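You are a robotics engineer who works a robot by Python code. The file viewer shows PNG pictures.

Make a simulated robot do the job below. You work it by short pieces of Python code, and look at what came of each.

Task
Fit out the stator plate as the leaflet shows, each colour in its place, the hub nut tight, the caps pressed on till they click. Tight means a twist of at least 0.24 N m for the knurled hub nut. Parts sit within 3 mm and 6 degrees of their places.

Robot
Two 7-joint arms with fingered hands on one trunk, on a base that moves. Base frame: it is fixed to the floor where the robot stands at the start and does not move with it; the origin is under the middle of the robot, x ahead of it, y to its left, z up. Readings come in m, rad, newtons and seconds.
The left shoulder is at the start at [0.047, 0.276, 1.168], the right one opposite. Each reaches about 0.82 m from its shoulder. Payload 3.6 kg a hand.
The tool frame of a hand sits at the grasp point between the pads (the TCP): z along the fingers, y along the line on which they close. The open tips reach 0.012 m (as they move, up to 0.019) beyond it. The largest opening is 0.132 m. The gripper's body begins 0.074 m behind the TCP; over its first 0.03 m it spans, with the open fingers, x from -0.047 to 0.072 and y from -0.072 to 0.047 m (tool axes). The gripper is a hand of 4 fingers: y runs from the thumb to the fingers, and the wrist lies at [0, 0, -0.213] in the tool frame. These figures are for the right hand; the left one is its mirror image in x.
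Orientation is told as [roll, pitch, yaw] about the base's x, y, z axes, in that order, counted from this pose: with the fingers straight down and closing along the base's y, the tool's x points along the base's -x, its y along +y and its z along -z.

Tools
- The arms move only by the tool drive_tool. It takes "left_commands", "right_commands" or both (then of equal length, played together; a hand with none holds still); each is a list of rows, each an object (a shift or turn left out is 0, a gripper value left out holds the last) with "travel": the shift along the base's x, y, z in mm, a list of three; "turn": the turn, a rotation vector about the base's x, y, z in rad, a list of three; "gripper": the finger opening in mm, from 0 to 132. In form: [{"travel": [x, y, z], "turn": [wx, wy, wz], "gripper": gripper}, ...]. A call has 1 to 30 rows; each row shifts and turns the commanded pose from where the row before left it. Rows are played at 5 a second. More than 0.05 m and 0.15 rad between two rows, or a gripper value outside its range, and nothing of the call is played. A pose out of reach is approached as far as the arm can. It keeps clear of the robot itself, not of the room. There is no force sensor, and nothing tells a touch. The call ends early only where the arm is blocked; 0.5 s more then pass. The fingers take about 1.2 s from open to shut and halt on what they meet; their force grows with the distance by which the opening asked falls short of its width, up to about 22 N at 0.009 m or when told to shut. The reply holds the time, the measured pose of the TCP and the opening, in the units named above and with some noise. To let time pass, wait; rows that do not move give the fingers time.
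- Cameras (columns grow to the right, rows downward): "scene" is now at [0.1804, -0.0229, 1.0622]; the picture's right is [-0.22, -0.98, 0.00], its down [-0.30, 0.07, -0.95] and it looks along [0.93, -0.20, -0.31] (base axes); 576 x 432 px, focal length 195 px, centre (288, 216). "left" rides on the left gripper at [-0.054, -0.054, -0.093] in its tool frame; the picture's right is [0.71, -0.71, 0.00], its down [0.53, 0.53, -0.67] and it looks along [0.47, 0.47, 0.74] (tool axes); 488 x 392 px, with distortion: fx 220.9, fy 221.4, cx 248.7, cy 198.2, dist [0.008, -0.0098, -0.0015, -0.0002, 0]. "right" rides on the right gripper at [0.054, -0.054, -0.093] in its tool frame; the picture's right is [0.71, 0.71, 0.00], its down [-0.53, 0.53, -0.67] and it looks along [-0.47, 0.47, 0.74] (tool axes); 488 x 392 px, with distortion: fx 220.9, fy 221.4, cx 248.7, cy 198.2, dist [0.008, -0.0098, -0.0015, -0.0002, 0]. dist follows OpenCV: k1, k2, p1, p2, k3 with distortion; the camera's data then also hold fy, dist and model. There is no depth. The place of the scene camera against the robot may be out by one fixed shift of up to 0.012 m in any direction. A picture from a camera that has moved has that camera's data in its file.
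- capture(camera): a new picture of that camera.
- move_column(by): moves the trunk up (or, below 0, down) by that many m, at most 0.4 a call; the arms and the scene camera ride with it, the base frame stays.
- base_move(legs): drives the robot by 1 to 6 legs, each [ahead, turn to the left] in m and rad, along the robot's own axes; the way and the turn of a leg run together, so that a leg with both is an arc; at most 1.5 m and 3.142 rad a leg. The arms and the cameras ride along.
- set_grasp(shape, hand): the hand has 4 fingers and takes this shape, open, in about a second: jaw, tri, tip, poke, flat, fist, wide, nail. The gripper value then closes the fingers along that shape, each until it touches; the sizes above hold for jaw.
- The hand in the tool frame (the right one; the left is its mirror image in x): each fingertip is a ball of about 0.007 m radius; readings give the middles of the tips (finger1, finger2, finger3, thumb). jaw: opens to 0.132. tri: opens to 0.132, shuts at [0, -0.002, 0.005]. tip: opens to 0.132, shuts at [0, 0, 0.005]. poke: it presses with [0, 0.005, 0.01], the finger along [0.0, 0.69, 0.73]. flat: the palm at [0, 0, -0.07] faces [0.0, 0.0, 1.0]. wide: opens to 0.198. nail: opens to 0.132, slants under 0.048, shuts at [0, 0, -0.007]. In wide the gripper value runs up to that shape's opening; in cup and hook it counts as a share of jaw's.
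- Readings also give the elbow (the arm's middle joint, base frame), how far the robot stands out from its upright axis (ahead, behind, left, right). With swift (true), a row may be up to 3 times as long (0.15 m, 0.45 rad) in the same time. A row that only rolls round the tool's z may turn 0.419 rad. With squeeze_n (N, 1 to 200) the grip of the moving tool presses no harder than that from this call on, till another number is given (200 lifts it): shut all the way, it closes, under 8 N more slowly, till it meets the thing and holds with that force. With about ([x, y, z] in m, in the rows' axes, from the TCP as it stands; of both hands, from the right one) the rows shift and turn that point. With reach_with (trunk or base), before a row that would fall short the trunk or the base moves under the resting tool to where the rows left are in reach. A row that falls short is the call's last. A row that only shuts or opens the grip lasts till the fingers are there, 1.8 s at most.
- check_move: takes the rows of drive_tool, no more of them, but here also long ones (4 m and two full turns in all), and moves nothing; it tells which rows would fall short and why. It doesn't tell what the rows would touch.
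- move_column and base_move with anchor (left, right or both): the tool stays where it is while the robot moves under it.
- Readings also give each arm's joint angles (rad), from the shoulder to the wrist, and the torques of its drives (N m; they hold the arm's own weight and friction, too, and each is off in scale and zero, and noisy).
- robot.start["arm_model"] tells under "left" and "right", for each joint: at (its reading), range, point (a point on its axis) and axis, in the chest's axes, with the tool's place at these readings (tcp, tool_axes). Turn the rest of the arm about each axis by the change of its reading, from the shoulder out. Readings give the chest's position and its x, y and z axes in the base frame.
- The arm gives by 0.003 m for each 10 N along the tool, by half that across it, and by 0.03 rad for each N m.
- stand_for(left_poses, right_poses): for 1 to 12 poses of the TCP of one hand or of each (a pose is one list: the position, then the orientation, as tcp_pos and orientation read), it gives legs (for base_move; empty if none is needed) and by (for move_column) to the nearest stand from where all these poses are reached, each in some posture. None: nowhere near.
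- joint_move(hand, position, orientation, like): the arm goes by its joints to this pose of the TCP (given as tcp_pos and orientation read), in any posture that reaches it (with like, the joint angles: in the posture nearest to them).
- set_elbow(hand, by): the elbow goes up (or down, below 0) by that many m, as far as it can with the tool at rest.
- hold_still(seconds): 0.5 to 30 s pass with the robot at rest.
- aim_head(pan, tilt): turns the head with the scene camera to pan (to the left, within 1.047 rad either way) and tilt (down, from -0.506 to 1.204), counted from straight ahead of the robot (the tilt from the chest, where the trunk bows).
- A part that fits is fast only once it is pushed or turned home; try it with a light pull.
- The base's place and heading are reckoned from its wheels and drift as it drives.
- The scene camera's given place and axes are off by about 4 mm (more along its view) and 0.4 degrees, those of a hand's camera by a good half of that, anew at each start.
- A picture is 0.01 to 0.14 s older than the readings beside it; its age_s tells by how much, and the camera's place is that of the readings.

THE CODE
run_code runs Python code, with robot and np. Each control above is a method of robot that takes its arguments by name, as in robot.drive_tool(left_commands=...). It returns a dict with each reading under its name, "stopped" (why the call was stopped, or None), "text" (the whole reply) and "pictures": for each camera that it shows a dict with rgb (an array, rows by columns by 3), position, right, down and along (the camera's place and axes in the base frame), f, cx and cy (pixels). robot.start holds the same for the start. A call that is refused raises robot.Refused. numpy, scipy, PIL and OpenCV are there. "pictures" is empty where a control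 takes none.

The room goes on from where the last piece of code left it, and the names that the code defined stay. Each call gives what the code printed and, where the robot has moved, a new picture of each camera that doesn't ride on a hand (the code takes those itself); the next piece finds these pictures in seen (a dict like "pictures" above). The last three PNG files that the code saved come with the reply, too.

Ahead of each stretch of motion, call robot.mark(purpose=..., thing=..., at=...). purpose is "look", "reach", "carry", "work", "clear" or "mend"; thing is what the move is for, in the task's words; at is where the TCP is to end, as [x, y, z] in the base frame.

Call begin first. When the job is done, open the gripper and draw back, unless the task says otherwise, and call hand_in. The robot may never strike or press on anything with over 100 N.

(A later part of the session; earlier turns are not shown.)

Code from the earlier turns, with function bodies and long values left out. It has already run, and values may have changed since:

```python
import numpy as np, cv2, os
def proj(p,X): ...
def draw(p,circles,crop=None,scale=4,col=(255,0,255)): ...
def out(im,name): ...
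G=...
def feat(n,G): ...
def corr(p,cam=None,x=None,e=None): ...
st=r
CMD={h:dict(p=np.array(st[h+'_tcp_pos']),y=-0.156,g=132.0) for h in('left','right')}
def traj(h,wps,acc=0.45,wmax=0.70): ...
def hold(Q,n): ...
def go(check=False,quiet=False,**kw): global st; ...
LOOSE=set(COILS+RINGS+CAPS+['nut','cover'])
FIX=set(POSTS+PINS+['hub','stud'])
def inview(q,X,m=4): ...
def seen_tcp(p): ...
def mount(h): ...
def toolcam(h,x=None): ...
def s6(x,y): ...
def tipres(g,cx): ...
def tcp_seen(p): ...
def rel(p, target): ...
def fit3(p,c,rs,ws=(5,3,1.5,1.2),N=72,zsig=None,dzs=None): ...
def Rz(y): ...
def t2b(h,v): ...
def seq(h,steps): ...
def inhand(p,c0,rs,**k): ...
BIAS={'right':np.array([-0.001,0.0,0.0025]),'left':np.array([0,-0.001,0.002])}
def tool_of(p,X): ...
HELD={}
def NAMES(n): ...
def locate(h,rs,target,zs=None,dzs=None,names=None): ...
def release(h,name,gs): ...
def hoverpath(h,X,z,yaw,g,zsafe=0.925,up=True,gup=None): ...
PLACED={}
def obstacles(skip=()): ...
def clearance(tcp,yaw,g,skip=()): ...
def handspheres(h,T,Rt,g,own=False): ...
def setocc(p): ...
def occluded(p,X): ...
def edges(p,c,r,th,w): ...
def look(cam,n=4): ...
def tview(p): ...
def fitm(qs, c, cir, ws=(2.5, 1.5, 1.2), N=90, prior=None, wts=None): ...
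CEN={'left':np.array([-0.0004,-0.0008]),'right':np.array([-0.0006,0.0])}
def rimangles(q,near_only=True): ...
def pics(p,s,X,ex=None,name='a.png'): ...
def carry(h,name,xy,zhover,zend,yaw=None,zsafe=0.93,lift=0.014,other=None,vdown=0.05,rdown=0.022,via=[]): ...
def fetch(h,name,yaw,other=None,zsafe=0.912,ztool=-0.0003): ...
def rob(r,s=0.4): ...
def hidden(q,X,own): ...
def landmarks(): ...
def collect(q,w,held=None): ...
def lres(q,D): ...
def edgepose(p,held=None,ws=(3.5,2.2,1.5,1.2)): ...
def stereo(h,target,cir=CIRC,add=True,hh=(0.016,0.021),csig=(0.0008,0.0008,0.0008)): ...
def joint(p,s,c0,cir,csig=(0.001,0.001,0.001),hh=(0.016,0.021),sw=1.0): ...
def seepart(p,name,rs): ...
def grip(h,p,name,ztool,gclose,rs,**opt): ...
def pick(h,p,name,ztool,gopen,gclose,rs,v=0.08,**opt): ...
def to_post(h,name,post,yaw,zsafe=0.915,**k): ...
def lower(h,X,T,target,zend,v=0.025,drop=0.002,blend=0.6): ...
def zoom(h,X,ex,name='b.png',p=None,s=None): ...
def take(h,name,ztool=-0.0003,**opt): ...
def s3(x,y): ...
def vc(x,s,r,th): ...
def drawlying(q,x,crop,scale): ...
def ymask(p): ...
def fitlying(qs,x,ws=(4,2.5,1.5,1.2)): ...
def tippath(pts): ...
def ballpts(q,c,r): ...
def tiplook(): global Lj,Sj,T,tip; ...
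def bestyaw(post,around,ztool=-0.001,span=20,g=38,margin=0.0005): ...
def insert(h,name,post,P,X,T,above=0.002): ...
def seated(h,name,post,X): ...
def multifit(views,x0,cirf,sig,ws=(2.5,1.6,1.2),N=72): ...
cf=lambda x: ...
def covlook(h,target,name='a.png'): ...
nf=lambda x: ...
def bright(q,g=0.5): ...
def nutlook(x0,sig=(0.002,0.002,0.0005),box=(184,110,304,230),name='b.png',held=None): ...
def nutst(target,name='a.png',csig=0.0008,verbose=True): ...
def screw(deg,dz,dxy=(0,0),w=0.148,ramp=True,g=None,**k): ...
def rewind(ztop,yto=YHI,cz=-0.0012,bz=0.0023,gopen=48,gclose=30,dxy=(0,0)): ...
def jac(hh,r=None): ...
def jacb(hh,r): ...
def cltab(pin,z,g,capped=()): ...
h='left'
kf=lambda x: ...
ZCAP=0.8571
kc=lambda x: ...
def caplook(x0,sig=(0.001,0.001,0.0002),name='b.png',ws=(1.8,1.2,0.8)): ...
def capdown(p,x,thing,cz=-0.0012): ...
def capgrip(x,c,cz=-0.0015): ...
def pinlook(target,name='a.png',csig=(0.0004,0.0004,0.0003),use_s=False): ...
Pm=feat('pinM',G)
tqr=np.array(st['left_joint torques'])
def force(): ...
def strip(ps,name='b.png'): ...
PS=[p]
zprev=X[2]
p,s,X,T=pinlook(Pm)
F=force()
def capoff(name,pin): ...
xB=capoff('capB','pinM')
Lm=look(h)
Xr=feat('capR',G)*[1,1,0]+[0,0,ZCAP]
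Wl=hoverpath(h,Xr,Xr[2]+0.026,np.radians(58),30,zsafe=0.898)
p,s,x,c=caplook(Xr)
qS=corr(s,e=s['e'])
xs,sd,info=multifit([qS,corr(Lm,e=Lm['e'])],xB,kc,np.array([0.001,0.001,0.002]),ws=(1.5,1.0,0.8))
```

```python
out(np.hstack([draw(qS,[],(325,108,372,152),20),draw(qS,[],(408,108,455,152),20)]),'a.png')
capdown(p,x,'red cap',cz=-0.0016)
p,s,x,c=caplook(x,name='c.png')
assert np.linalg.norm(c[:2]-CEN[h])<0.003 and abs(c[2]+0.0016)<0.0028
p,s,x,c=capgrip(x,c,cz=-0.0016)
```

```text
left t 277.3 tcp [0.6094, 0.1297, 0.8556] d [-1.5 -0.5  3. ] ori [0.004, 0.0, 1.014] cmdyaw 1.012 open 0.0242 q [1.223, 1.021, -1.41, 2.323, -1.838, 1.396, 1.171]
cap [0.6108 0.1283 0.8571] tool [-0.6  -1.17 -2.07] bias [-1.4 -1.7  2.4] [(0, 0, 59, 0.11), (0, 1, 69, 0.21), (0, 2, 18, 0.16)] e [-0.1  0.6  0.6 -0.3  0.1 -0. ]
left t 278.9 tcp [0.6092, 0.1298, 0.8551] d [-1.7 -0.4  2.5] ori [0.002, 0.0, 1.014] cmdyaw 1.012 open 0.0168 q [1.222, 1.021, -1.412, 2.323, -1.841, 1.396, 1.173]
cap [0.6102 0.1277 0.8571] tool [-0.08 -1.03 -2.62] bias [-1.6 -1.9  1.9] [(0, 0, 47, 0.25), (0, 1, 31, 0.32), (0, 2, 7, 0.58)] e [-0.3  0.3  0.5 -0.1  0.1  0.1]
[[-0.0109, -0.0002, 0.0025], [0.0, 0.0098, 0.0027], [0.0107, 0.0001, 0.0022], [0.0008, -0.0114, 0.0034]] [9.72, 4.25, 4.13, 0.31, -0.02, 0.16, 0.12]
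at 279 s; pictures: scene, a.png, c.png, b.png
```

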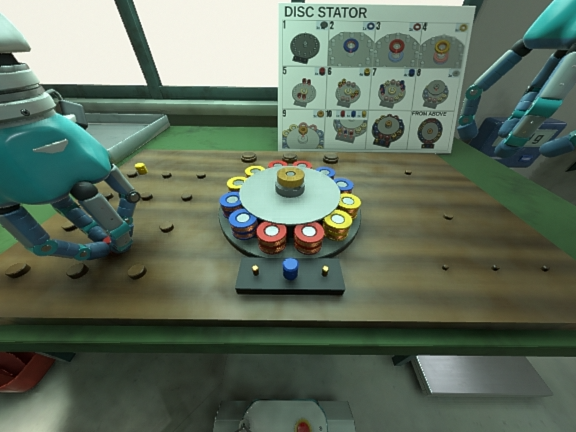

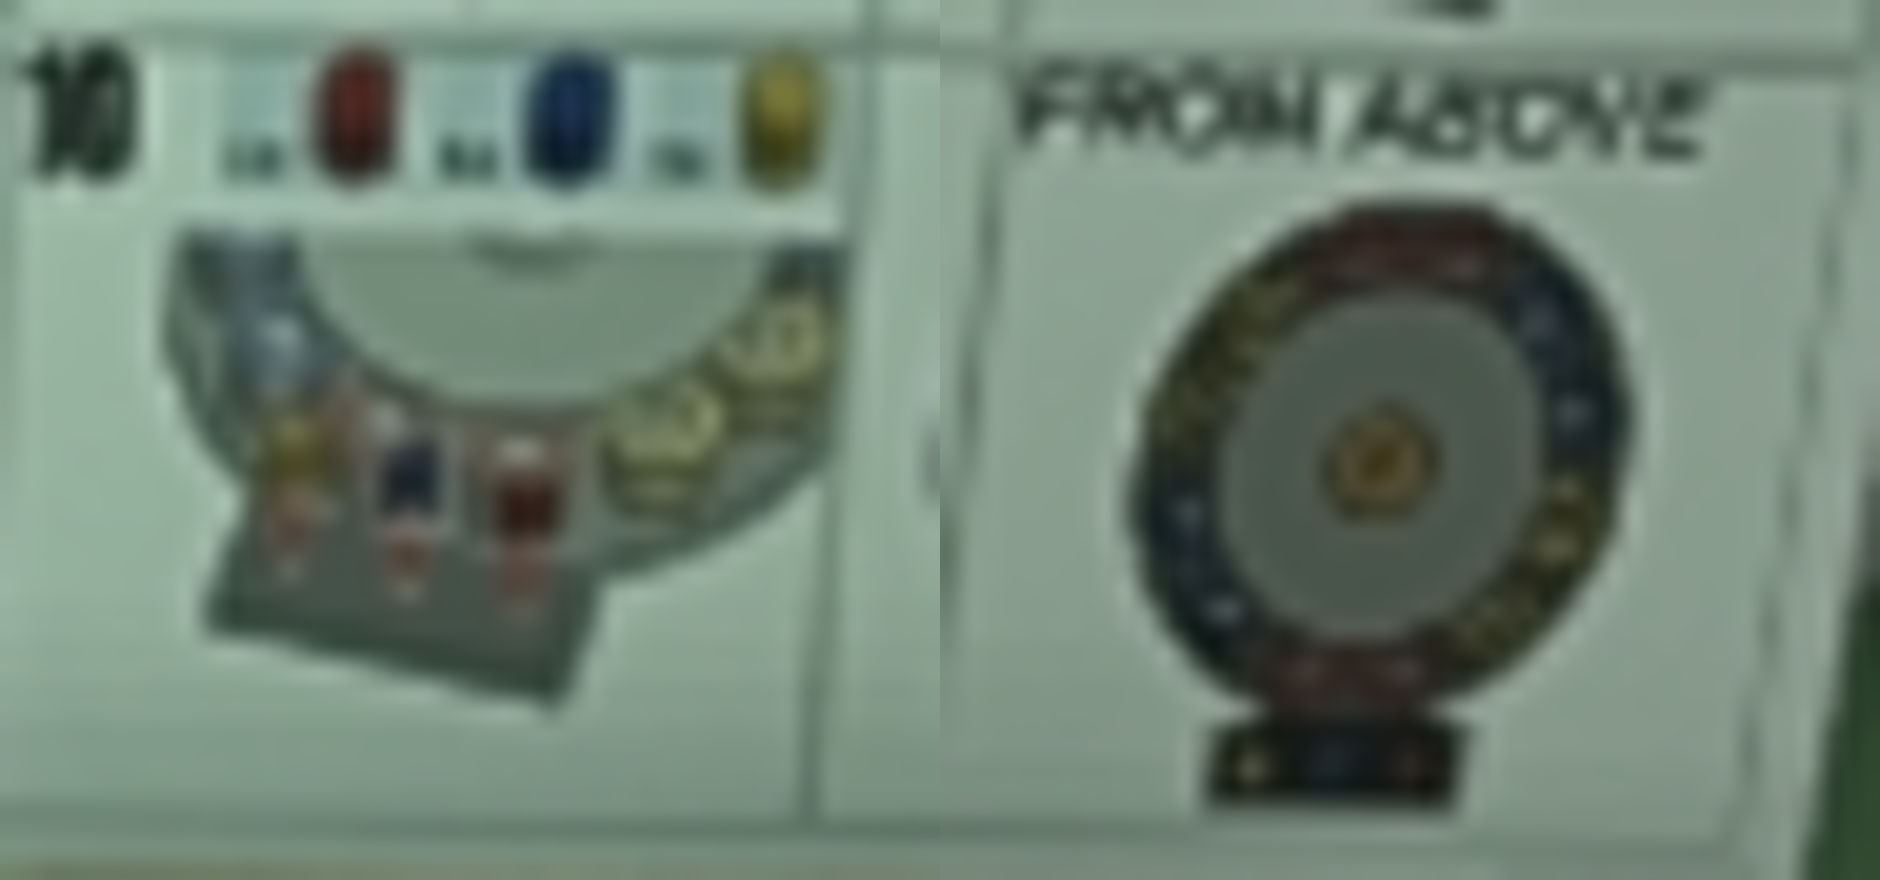

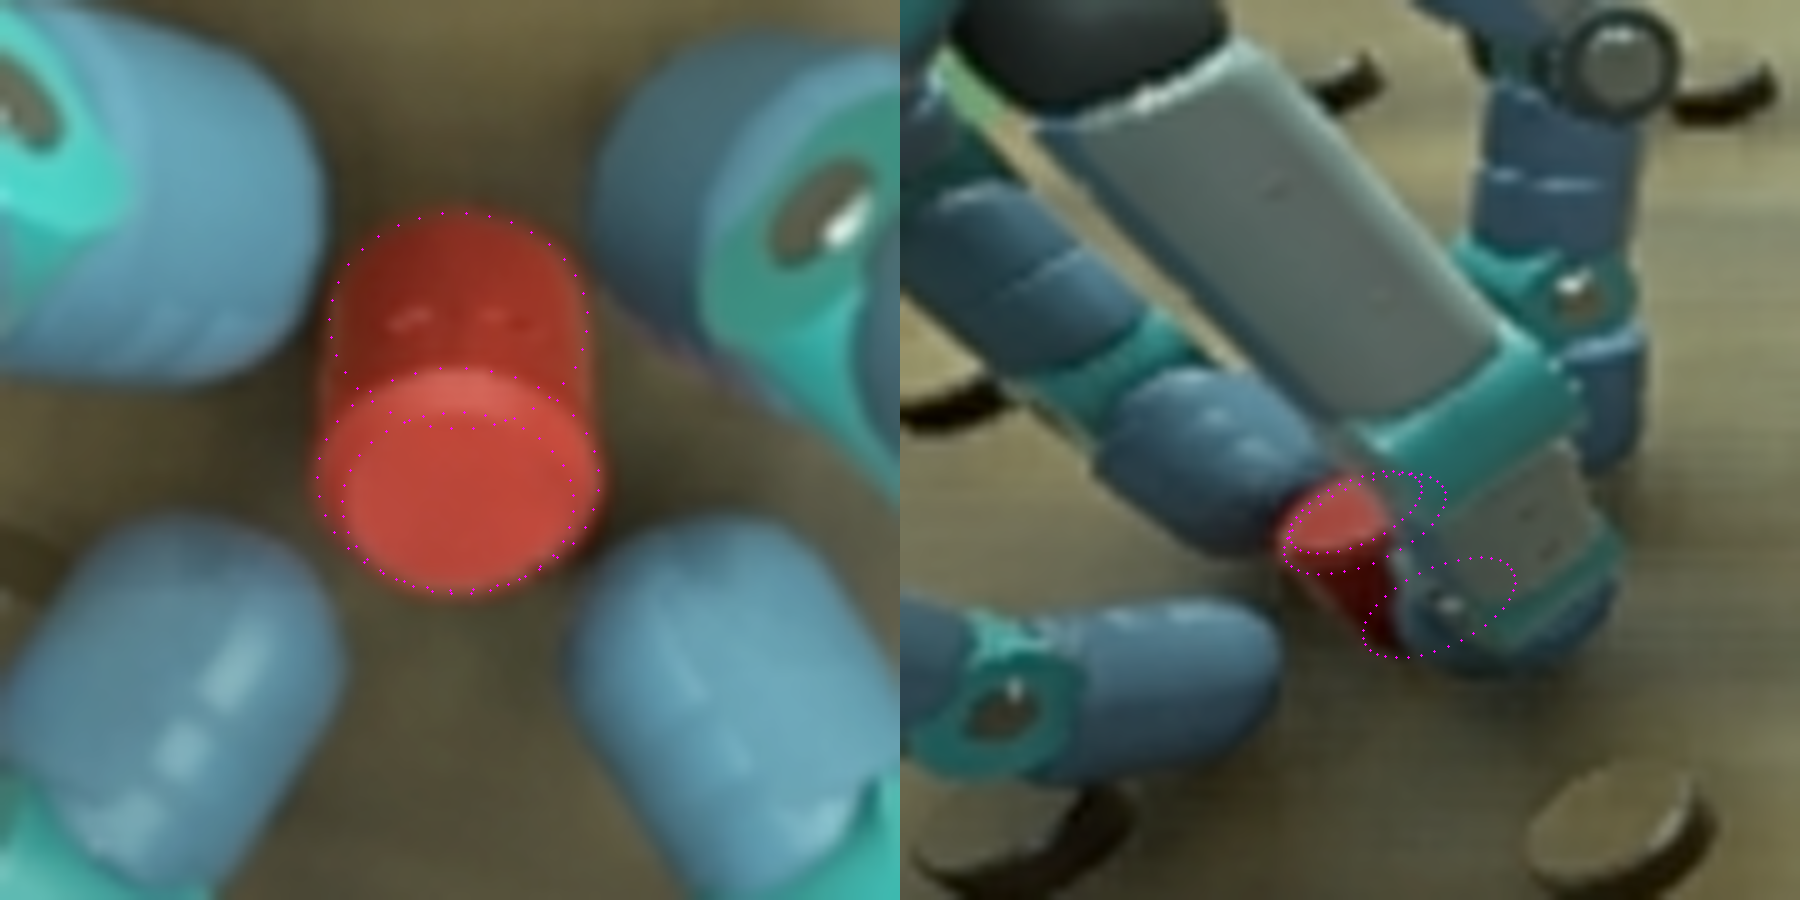

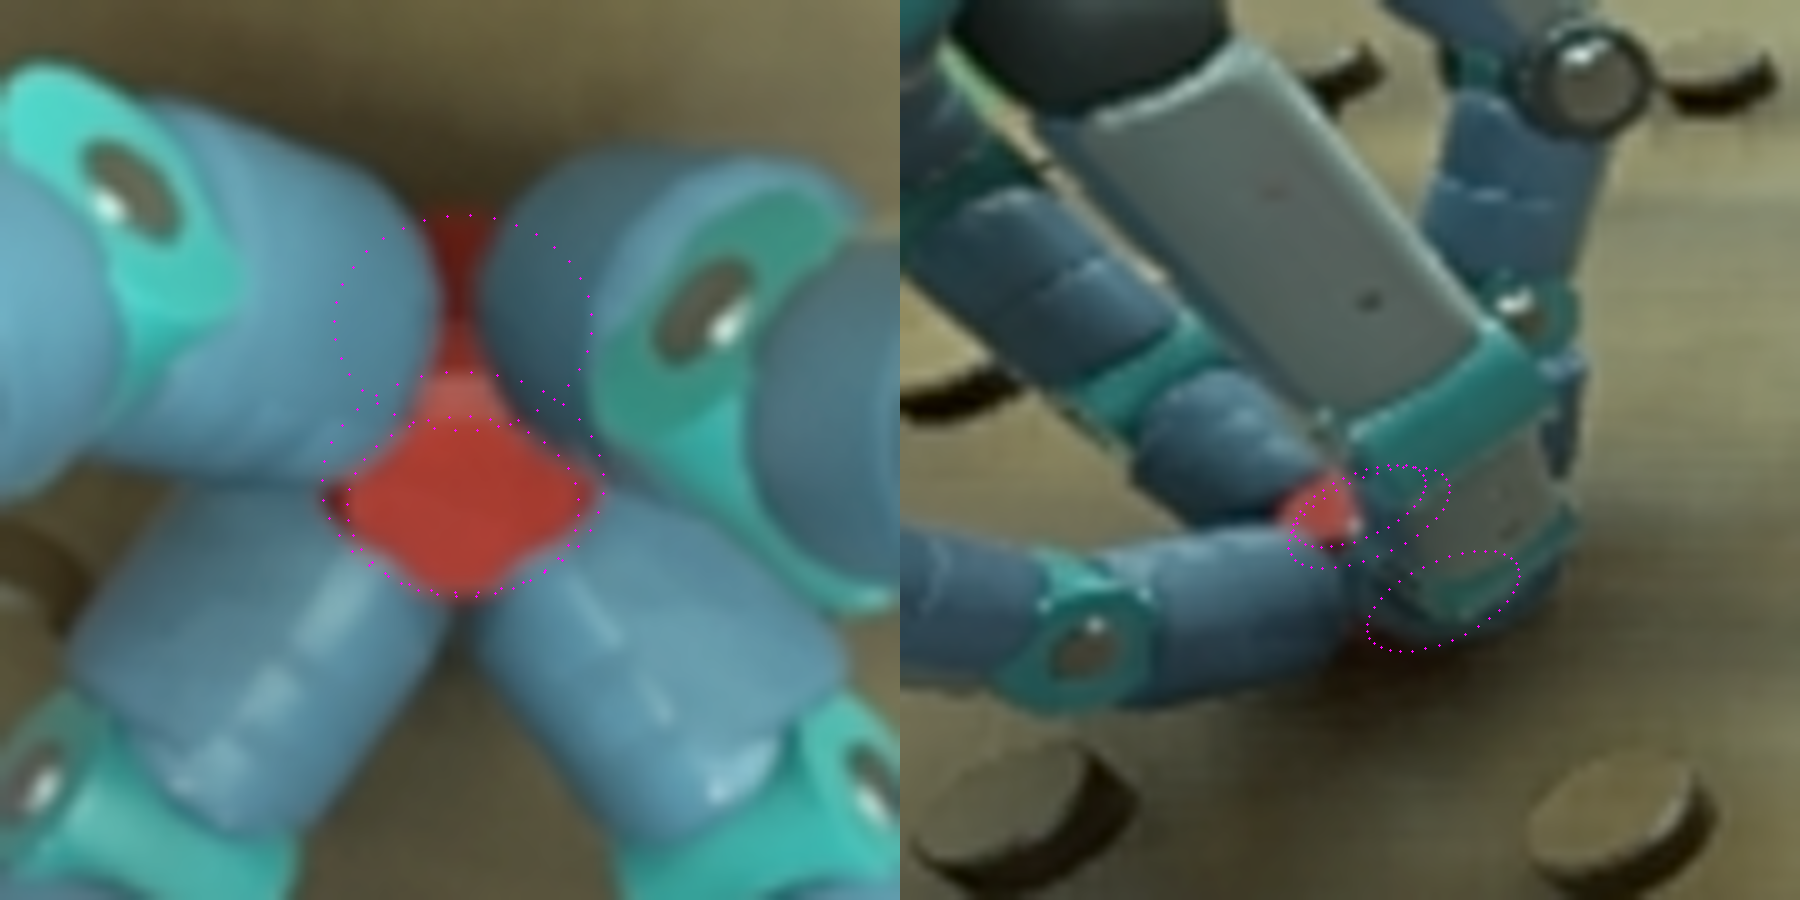

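```python
HELD[h]=np.array([0.0,-0.0009,-0.0024]);LOOSE.discard('capR')
BIAS['left']=np.array([-0.0007,-0.0022,0.0036])
Pr=feat('pinR',G)
carry(h,'capR',Pr,Pr[2]+0.017+0.0035+HELD[h][2],0.867,yaw=np.radians(48),zsafe=0.899,lift=0.012,rdown=0.014)
p,s,X,T=pinlook(Pr)
```

```text
left t 281.7 tcp [0.5339, -0.098, 0.8806] d [-2.  -2.6  4.5] ori [0.003, 0.002, 0.835] cmdyaw 0.838 open 0.0168 q [1.494, 0.244, -1.407, 1.911, -1.724, 1.485, 1.377]
err [-0.51 -0.18 20.83] top z 0.8824 bias [-1.2 -2.4  3.9] e [-0.1  0.3 -0.5  0.4 -0.1  0.5] (['plate', 'post4', 'post5', 'post6', 'post7'], 136, 0.1) [11.25, 2.75, 4.94, -0.39, 0.05, 0.13, 0.09] 0.0168
at 282 s; pictures: scene, a.png
```

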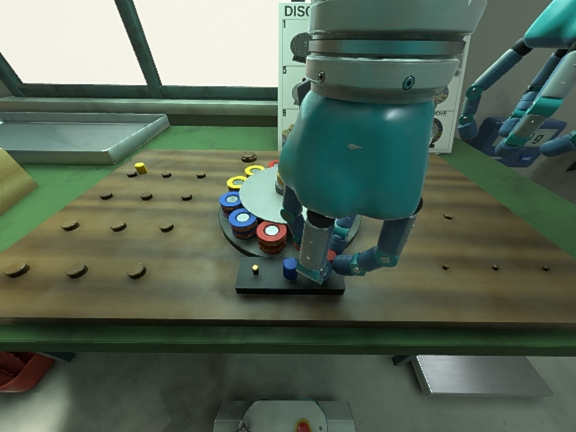

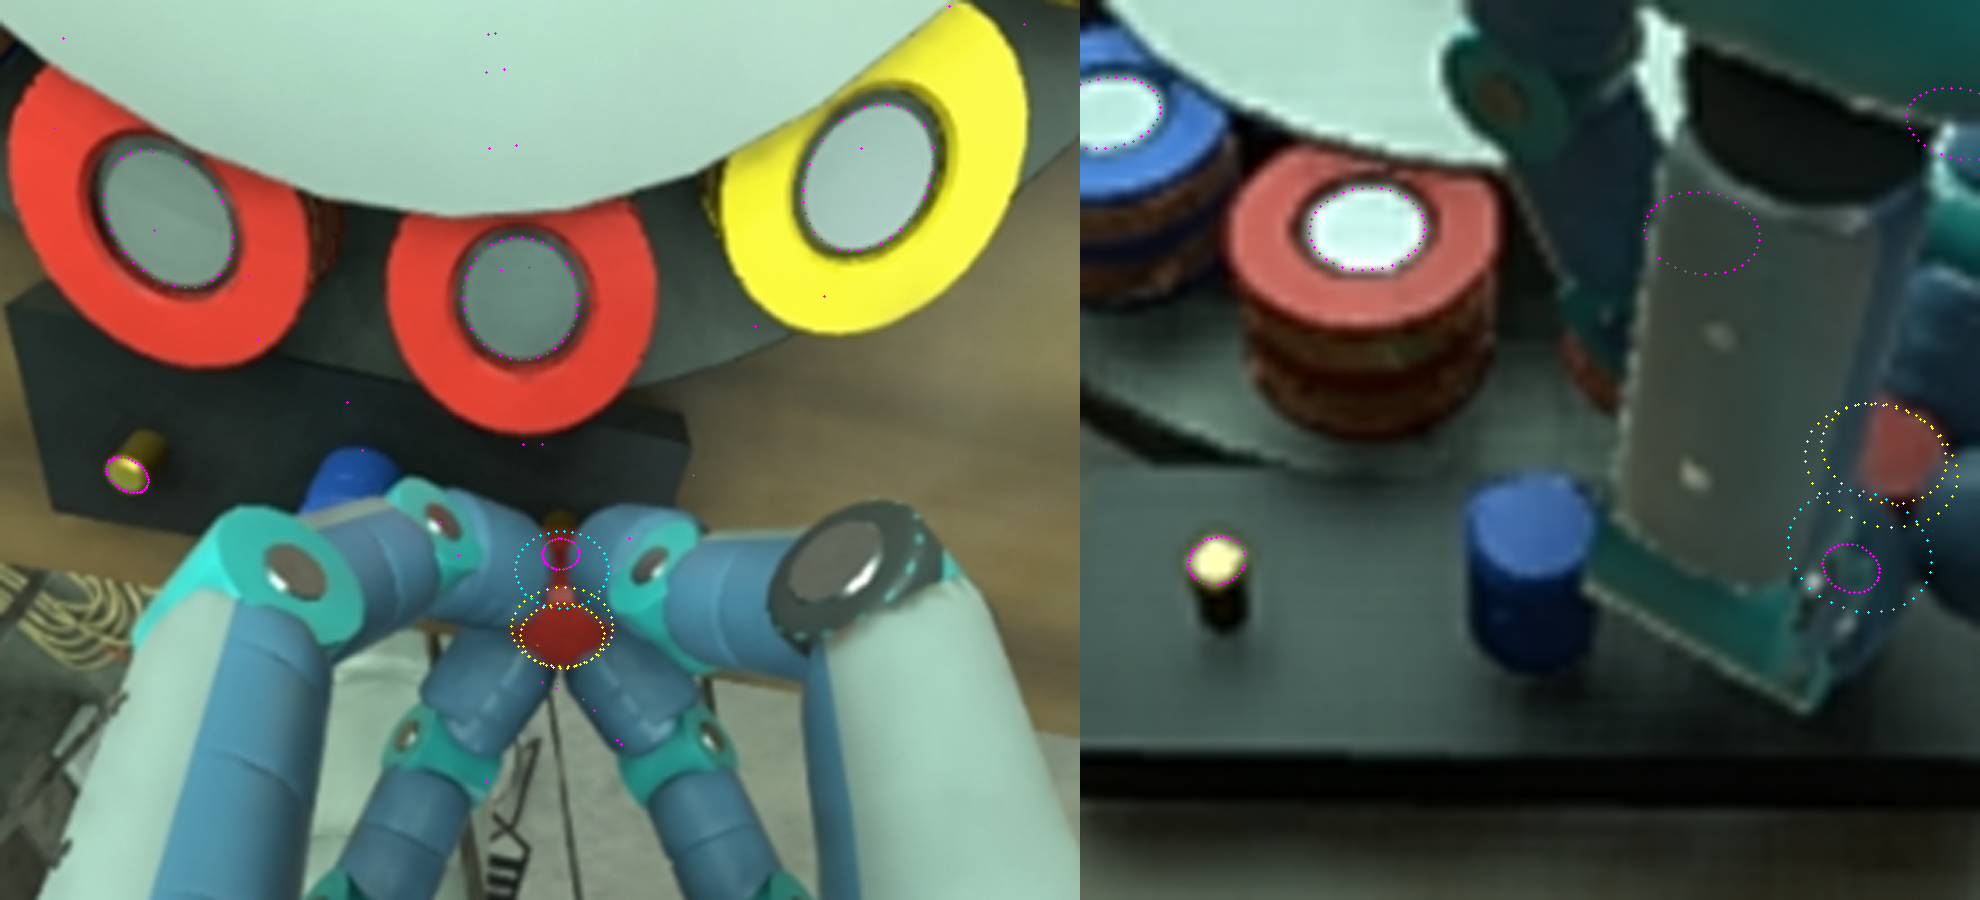

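```python
def pressseq(name,Pt,X,p):
    global tqr,PS
    tqr=np.array(st['left_joint torques']);PS=[p];d=Pt-X;zprev=X[2];dz=X[2]-0.8752
    go(left=[dict(p=CMD[h]['p']+[0.8*d[0],0.8*d[1],-0.0015],v=0.02,r=0.001),dict(p=CMD[h]['p']+[0.8*d[0],0.8*d[1],-dz],v=0.02)],quiet=True)
    p,s,X,T=pinlook(Pt);PS.append(p);F=force();print('  asked %.1f went %.2f'%(dz*1000,(zprev-X[2])*1000),'F',F,st['left_fingertips'])
    assert zprev-X[2]>dz-0.0016 and F[2]<5 and np.linalg.norm((X-Pt)[:2])<0.0016,'entry'
    robot.mark(purpose='work',thing=NAMES(name),at=[float(Pt[0]),float(Pt[1]),0.867])
    zprev=X[2];dz=X[2]-0.8705+0.0012
    go(left=[dict(p=CMD[h]['p']+[0,0,-dz],v=0.02)],quiet=True)
    p,s,X,T=pinlook(Pt);PS.append(p);F=force();print('  asked %.1f went %.2f'%(dz*1000,(zprev-X[2])*1000),'F',F,st['left_fingertips'])
    assert X[2]<0.8720 and F[2]<12,'first stop'
    zprev=X[2];dz=0.0013+(23-max(F[2],0))*0.00031
    go(left=[dict(p=CMD[h]['p']+[0,0,-dz],v=0.02)],quiet=True)
    p,s,X,T=pinlook(Pt);PS.append(p);F=force();print('  asked %.1f went %.2f'%(dz*1000,(zprev-X[2])*1000),'F',F,st['left_fingertips'])
    strip(PS);return p,X,F
p,X,F=pressseq('capR',Pr,X,p)
```

```text
err [-1.    0.34 12.68] top z 0.8743 bias [-2.1 -2.   3. ] e [ 0.8  0.1 -0.5  0.1 -0.4 -0.3] (['plate', 'post4', 'post5', 'post6', 'post7'], 136, 0.1) [10.83, 3.74, 4.85, -1.02, -0.59, 0.4, 0.11] 0.0162
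  asked 7.2 went 8.14 F [-2.8  0.5  1.8] [[-0.0094, -0.0001, 0.0016], [0.0003, 0.0081, 0.0029], [0.0076, 0.0007, 0.0025], [0.0004, -0.0085, 0.0018]]
err [-0.87  0.23  9.22] top z 0.8708 bias [-2.  -2.1  4.5] e [ 0.6  0.5 -0.1  0.1 -0.1  0.9] (['plate', 'post4', 'post5', 'post6', 'post7'], 134, 0.1) [10.61, 4.07, 4.07, -1.34, -0.78, 0.34, 0.14] 0.0155
  asked 5.0 went 3.46 F [-3.5  1.   4.3] [[-0.0094, -0.0001, 0.0016], [0.0003, 0.0081, 0.0029], [0.0079, 0.0, 0.0034], [0.0004, -0.0085, 0.0018]]
err [-1.19  0.26  7.83] top z 0.8694 bias [-2.3 -2.1 10.2] e [ 0.  -0.1  0.1 -0.3 -0.1 -0.6] (['plate', 'post4', 'post5', 'post6', 'post7'], 133, 0.1) [6.76, 2.1, 0.12, -1.71, -0.87, -0.38, 0.18] 0.0157
  asked 7.1 went 1.38 F [-1.8  4.2 20.2] [[-0.0094, -0.0001, 0.0016], [0.0003, 0.0081, 0.0029], [0.0088, 0.0002, 0.0027], [0.0004, -0.0085, 0.0018]]
at 284 s; pictures: scene, a.png, b.png
```

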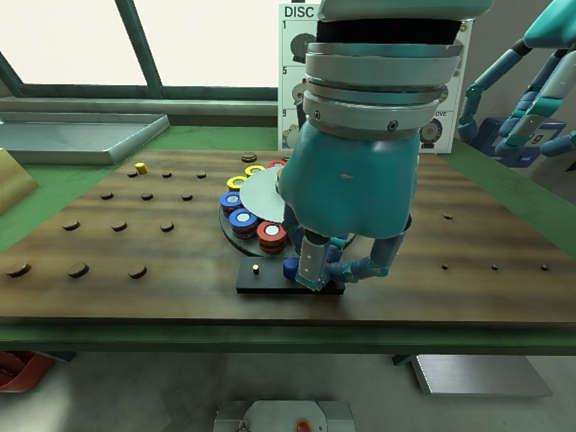

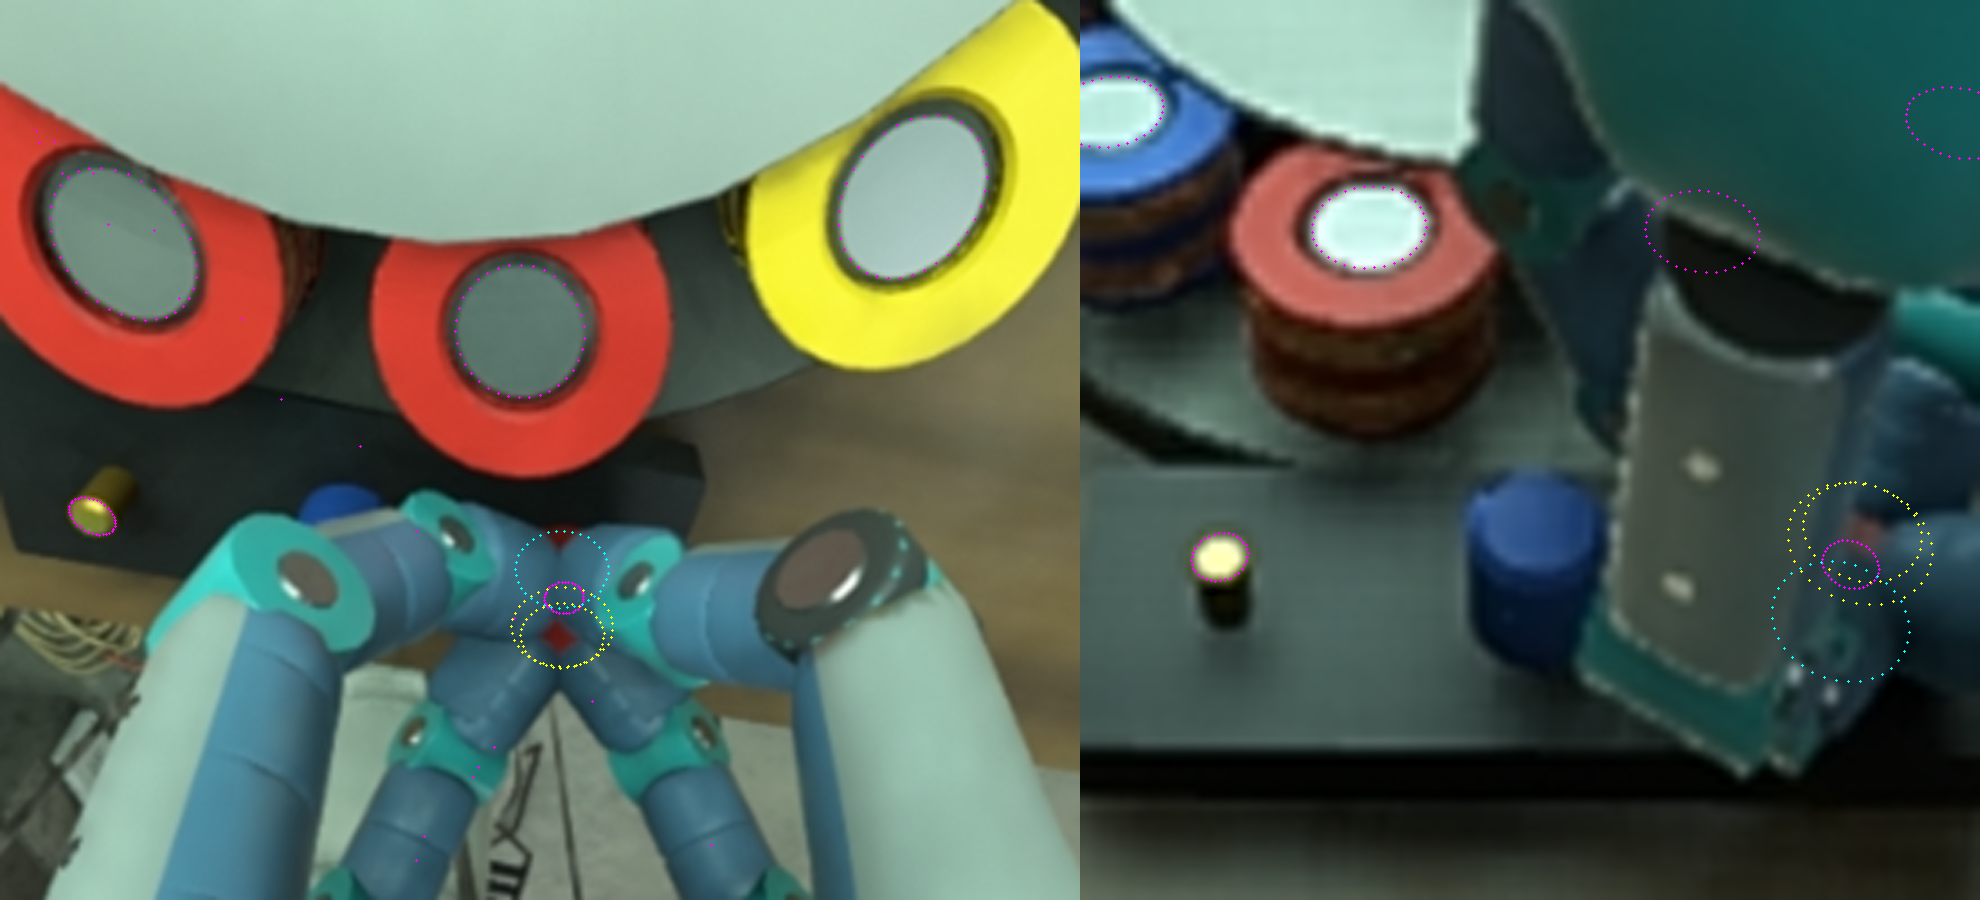

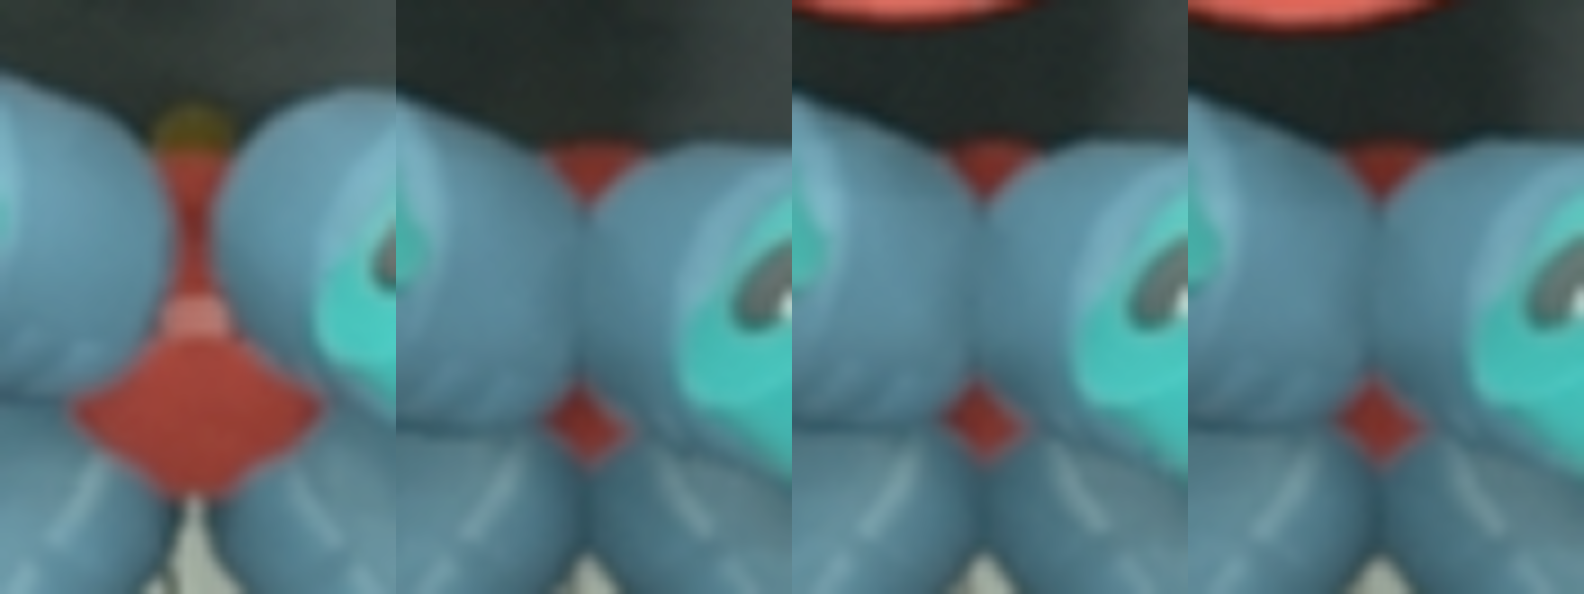

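```python
def pull(Pt,X,F,f=4.0):
    zprev=X[2];dz=(F[2]+f)*0.00031+0.0009
    go(left=[dict(p=CMD[h]['p']+[-0.0004,0,dz],v=0.03)],quiet=True)
    p,s,X,T=pinlook(Pt);PS.append(p);F=force();print('asked %.1f rose %.2f'%(dz*1000,(X[2]-zprev)*1000),'F',F,st['left_fingertips']);strip(PS)
    return X[2]-zprev,F
rose,Fp=pull(Pr,X,F)
if rose<0.0009 and Fp[2]<-2.5: xR=capoff('capR','pinR')
```

```text
err [-1.06  0.22  8.01] top z 0.8696 bias [-1.8 -2.1  2. ] e [ 0.4 -0.3 -0.1 -0.2 -0.2 -0.8] (['plate', 'post4', 'post5', 'post6', 'post7'], 132, 0.1) [12.35, 4.82, 6.08, -1.06, -0.51, 0.63, 0.11] 0.0156
asked 8.4 rose 0.17 F [-3.6 -0.8 -3.8] [[-0.0094, -0.0001, 0.0016], [0.0003, 0.0081, 0.0029], [0.0077, -0.0004, 0.0029], [0.0004, -0.0085, 0.0018]]
cap on pin: top [ 0.5359 -0.0982  0.8701] off [0.08 0.03 1.53] [(0, 0, 48, 0.23), (0, 1, 67, 0.26), (0, 2, 23, 0.2)] 0.0266 [-0.1 -0.3 -0.3]
at 286 s; pictures: scene, a.png, b.png
```

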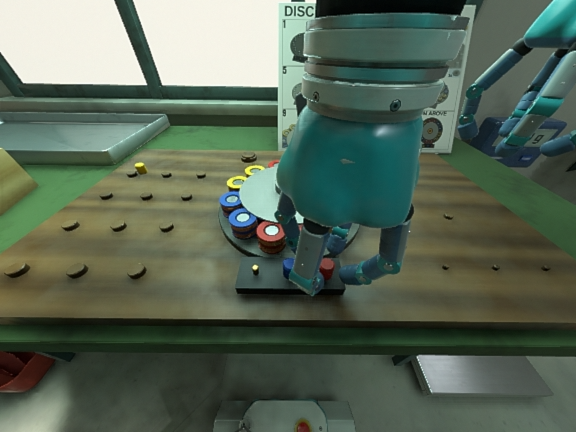

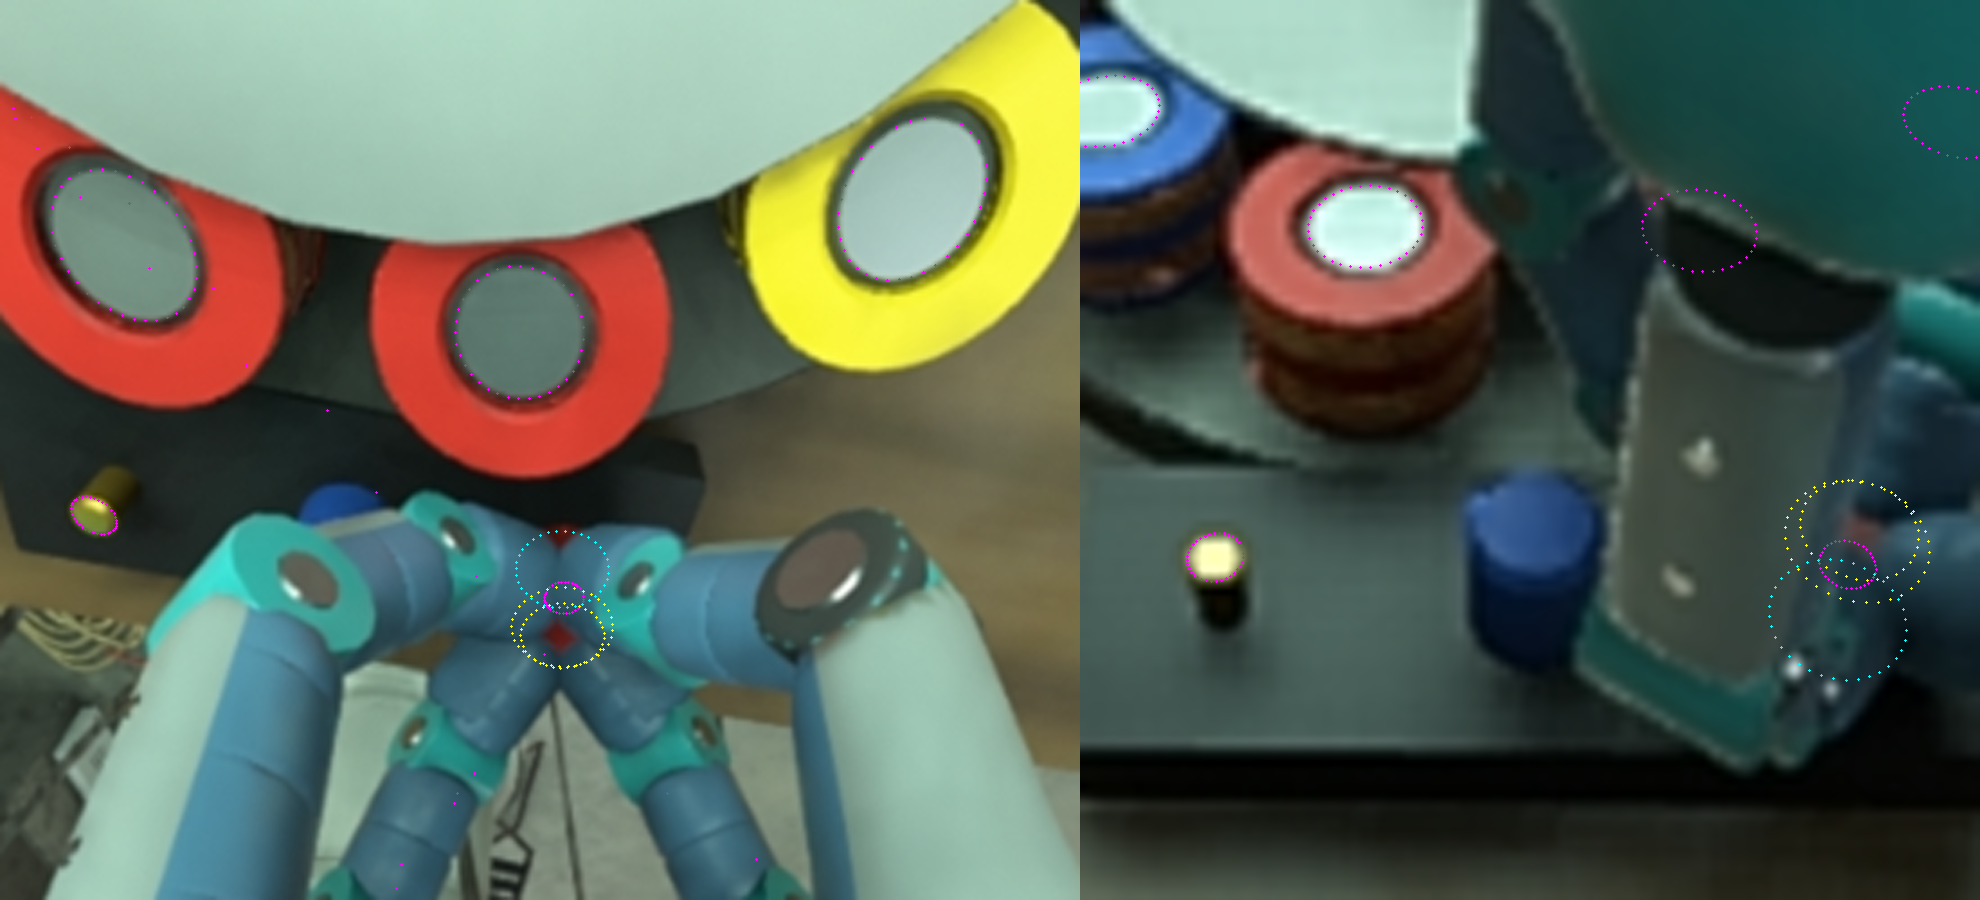

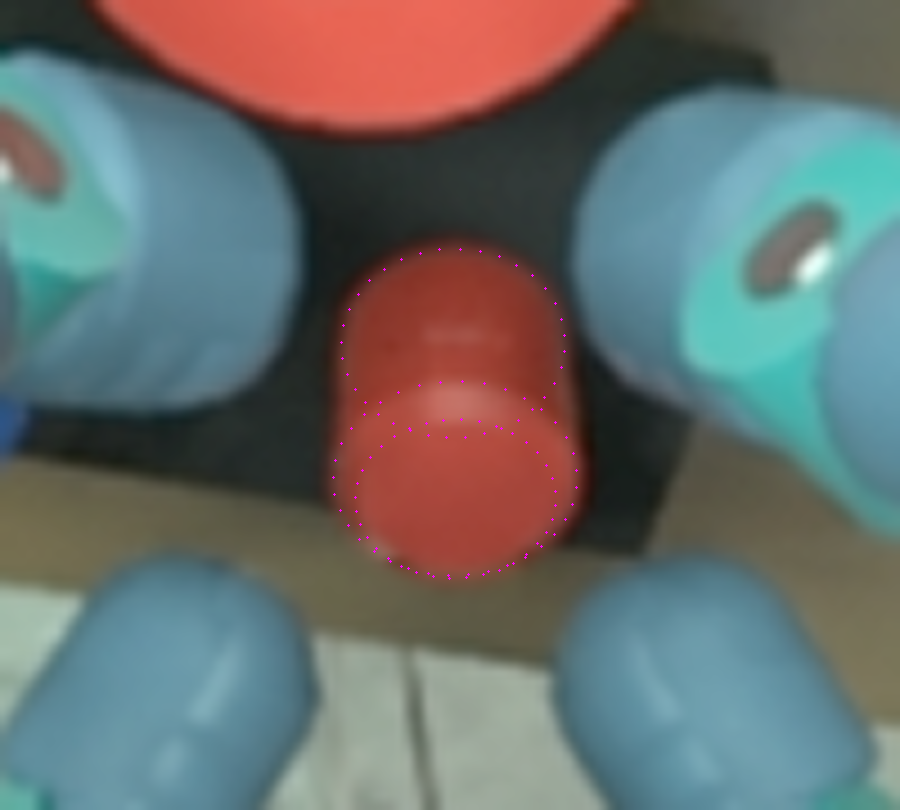

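```python
Lr=look(h);edgepose(Lr,(xR,0.009,0.017))
BIAS['left']=np.array([-0.0005,-0.0018,0.0022])
Xy=feat('capY',G)*[1,1,0]+[0,0,ZCAP]
robot.mark(purpose='reach',thing='yellow cap',at=[float(v) for v in Xy])
Wl=hoverpath(h,Xy,Xy[2]+0.026,np.radians(56),30,zsafe=0.906);Wl[0]['r']=0.014;Wl[1]['r']=0.025
go(left=hold(traj(h,Wl),1))
p,s,x,c=caplook(Xy,ws=(3,1.8,1.2,0.8))
qS=corr(s,e=s['e'])
xs2,sd,info=multifit([qS,corr(Lr,e=Lr['e'])],xR,kc,np.array([0.001,0.001,0.002]),ws=(1.5,1.0,0.8));print('red cap, two views',xs2,sd*1000,info)
for n,x_ in (('pinM',xs),('pinR',xs2)):
    print(n,multifit([qS],feat(n,G)*[1,1,0]+[0,0,0.8694],kc,np.array([0.00001,0.00001,0.002]),ws=(1.5,1.0,0.8))[0])
out(draw(bright(qS,0.7),[(C,r) for x_ in (xs,xs2) for C,r,m in kc(x_)],(230,245,350,305),16),'a.png')
```

```text
left t 288.7 tcp [0.797, 0.1702, 0.8838] d [ 0.1 -0.6  2.9] ori [0.006, 0.002, 0.975] cmdyaw 0.977 open 0.0286 q [1.304, 1.016, -1.328, 1.655, -1.6, 1.4, 0.464]
cap [0.7958 0.169  0.8571] tool [ 0.25 -0.25 26.19] bias [-1.  -1.5  2.4] [(0, 0, 55, 0.1), (0, 1, 68, 0.11), (0, 2, 29, 0.11)] e [ 0.1 -0.1  0.1 -0.2  0.  -0.3]
red cap, two views [ 0.5355 -0.0982  0.8696] [0.0544 0.0511 0.076 ] [(0, 0, 66, 0.22), (0, 1, 68, 0.19), (0, 2, 29, 0.21), (1, 0, 48, 0.2), (1, 1, 65, 0.29), (1, 2, 23, 0.21)]
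pinM [ 0.5412 -0.0647  0.8688]
pinR [ 0.5358 -0.0982  0.8691]
at 289 s; pictures: scene, b.png, a.png
```

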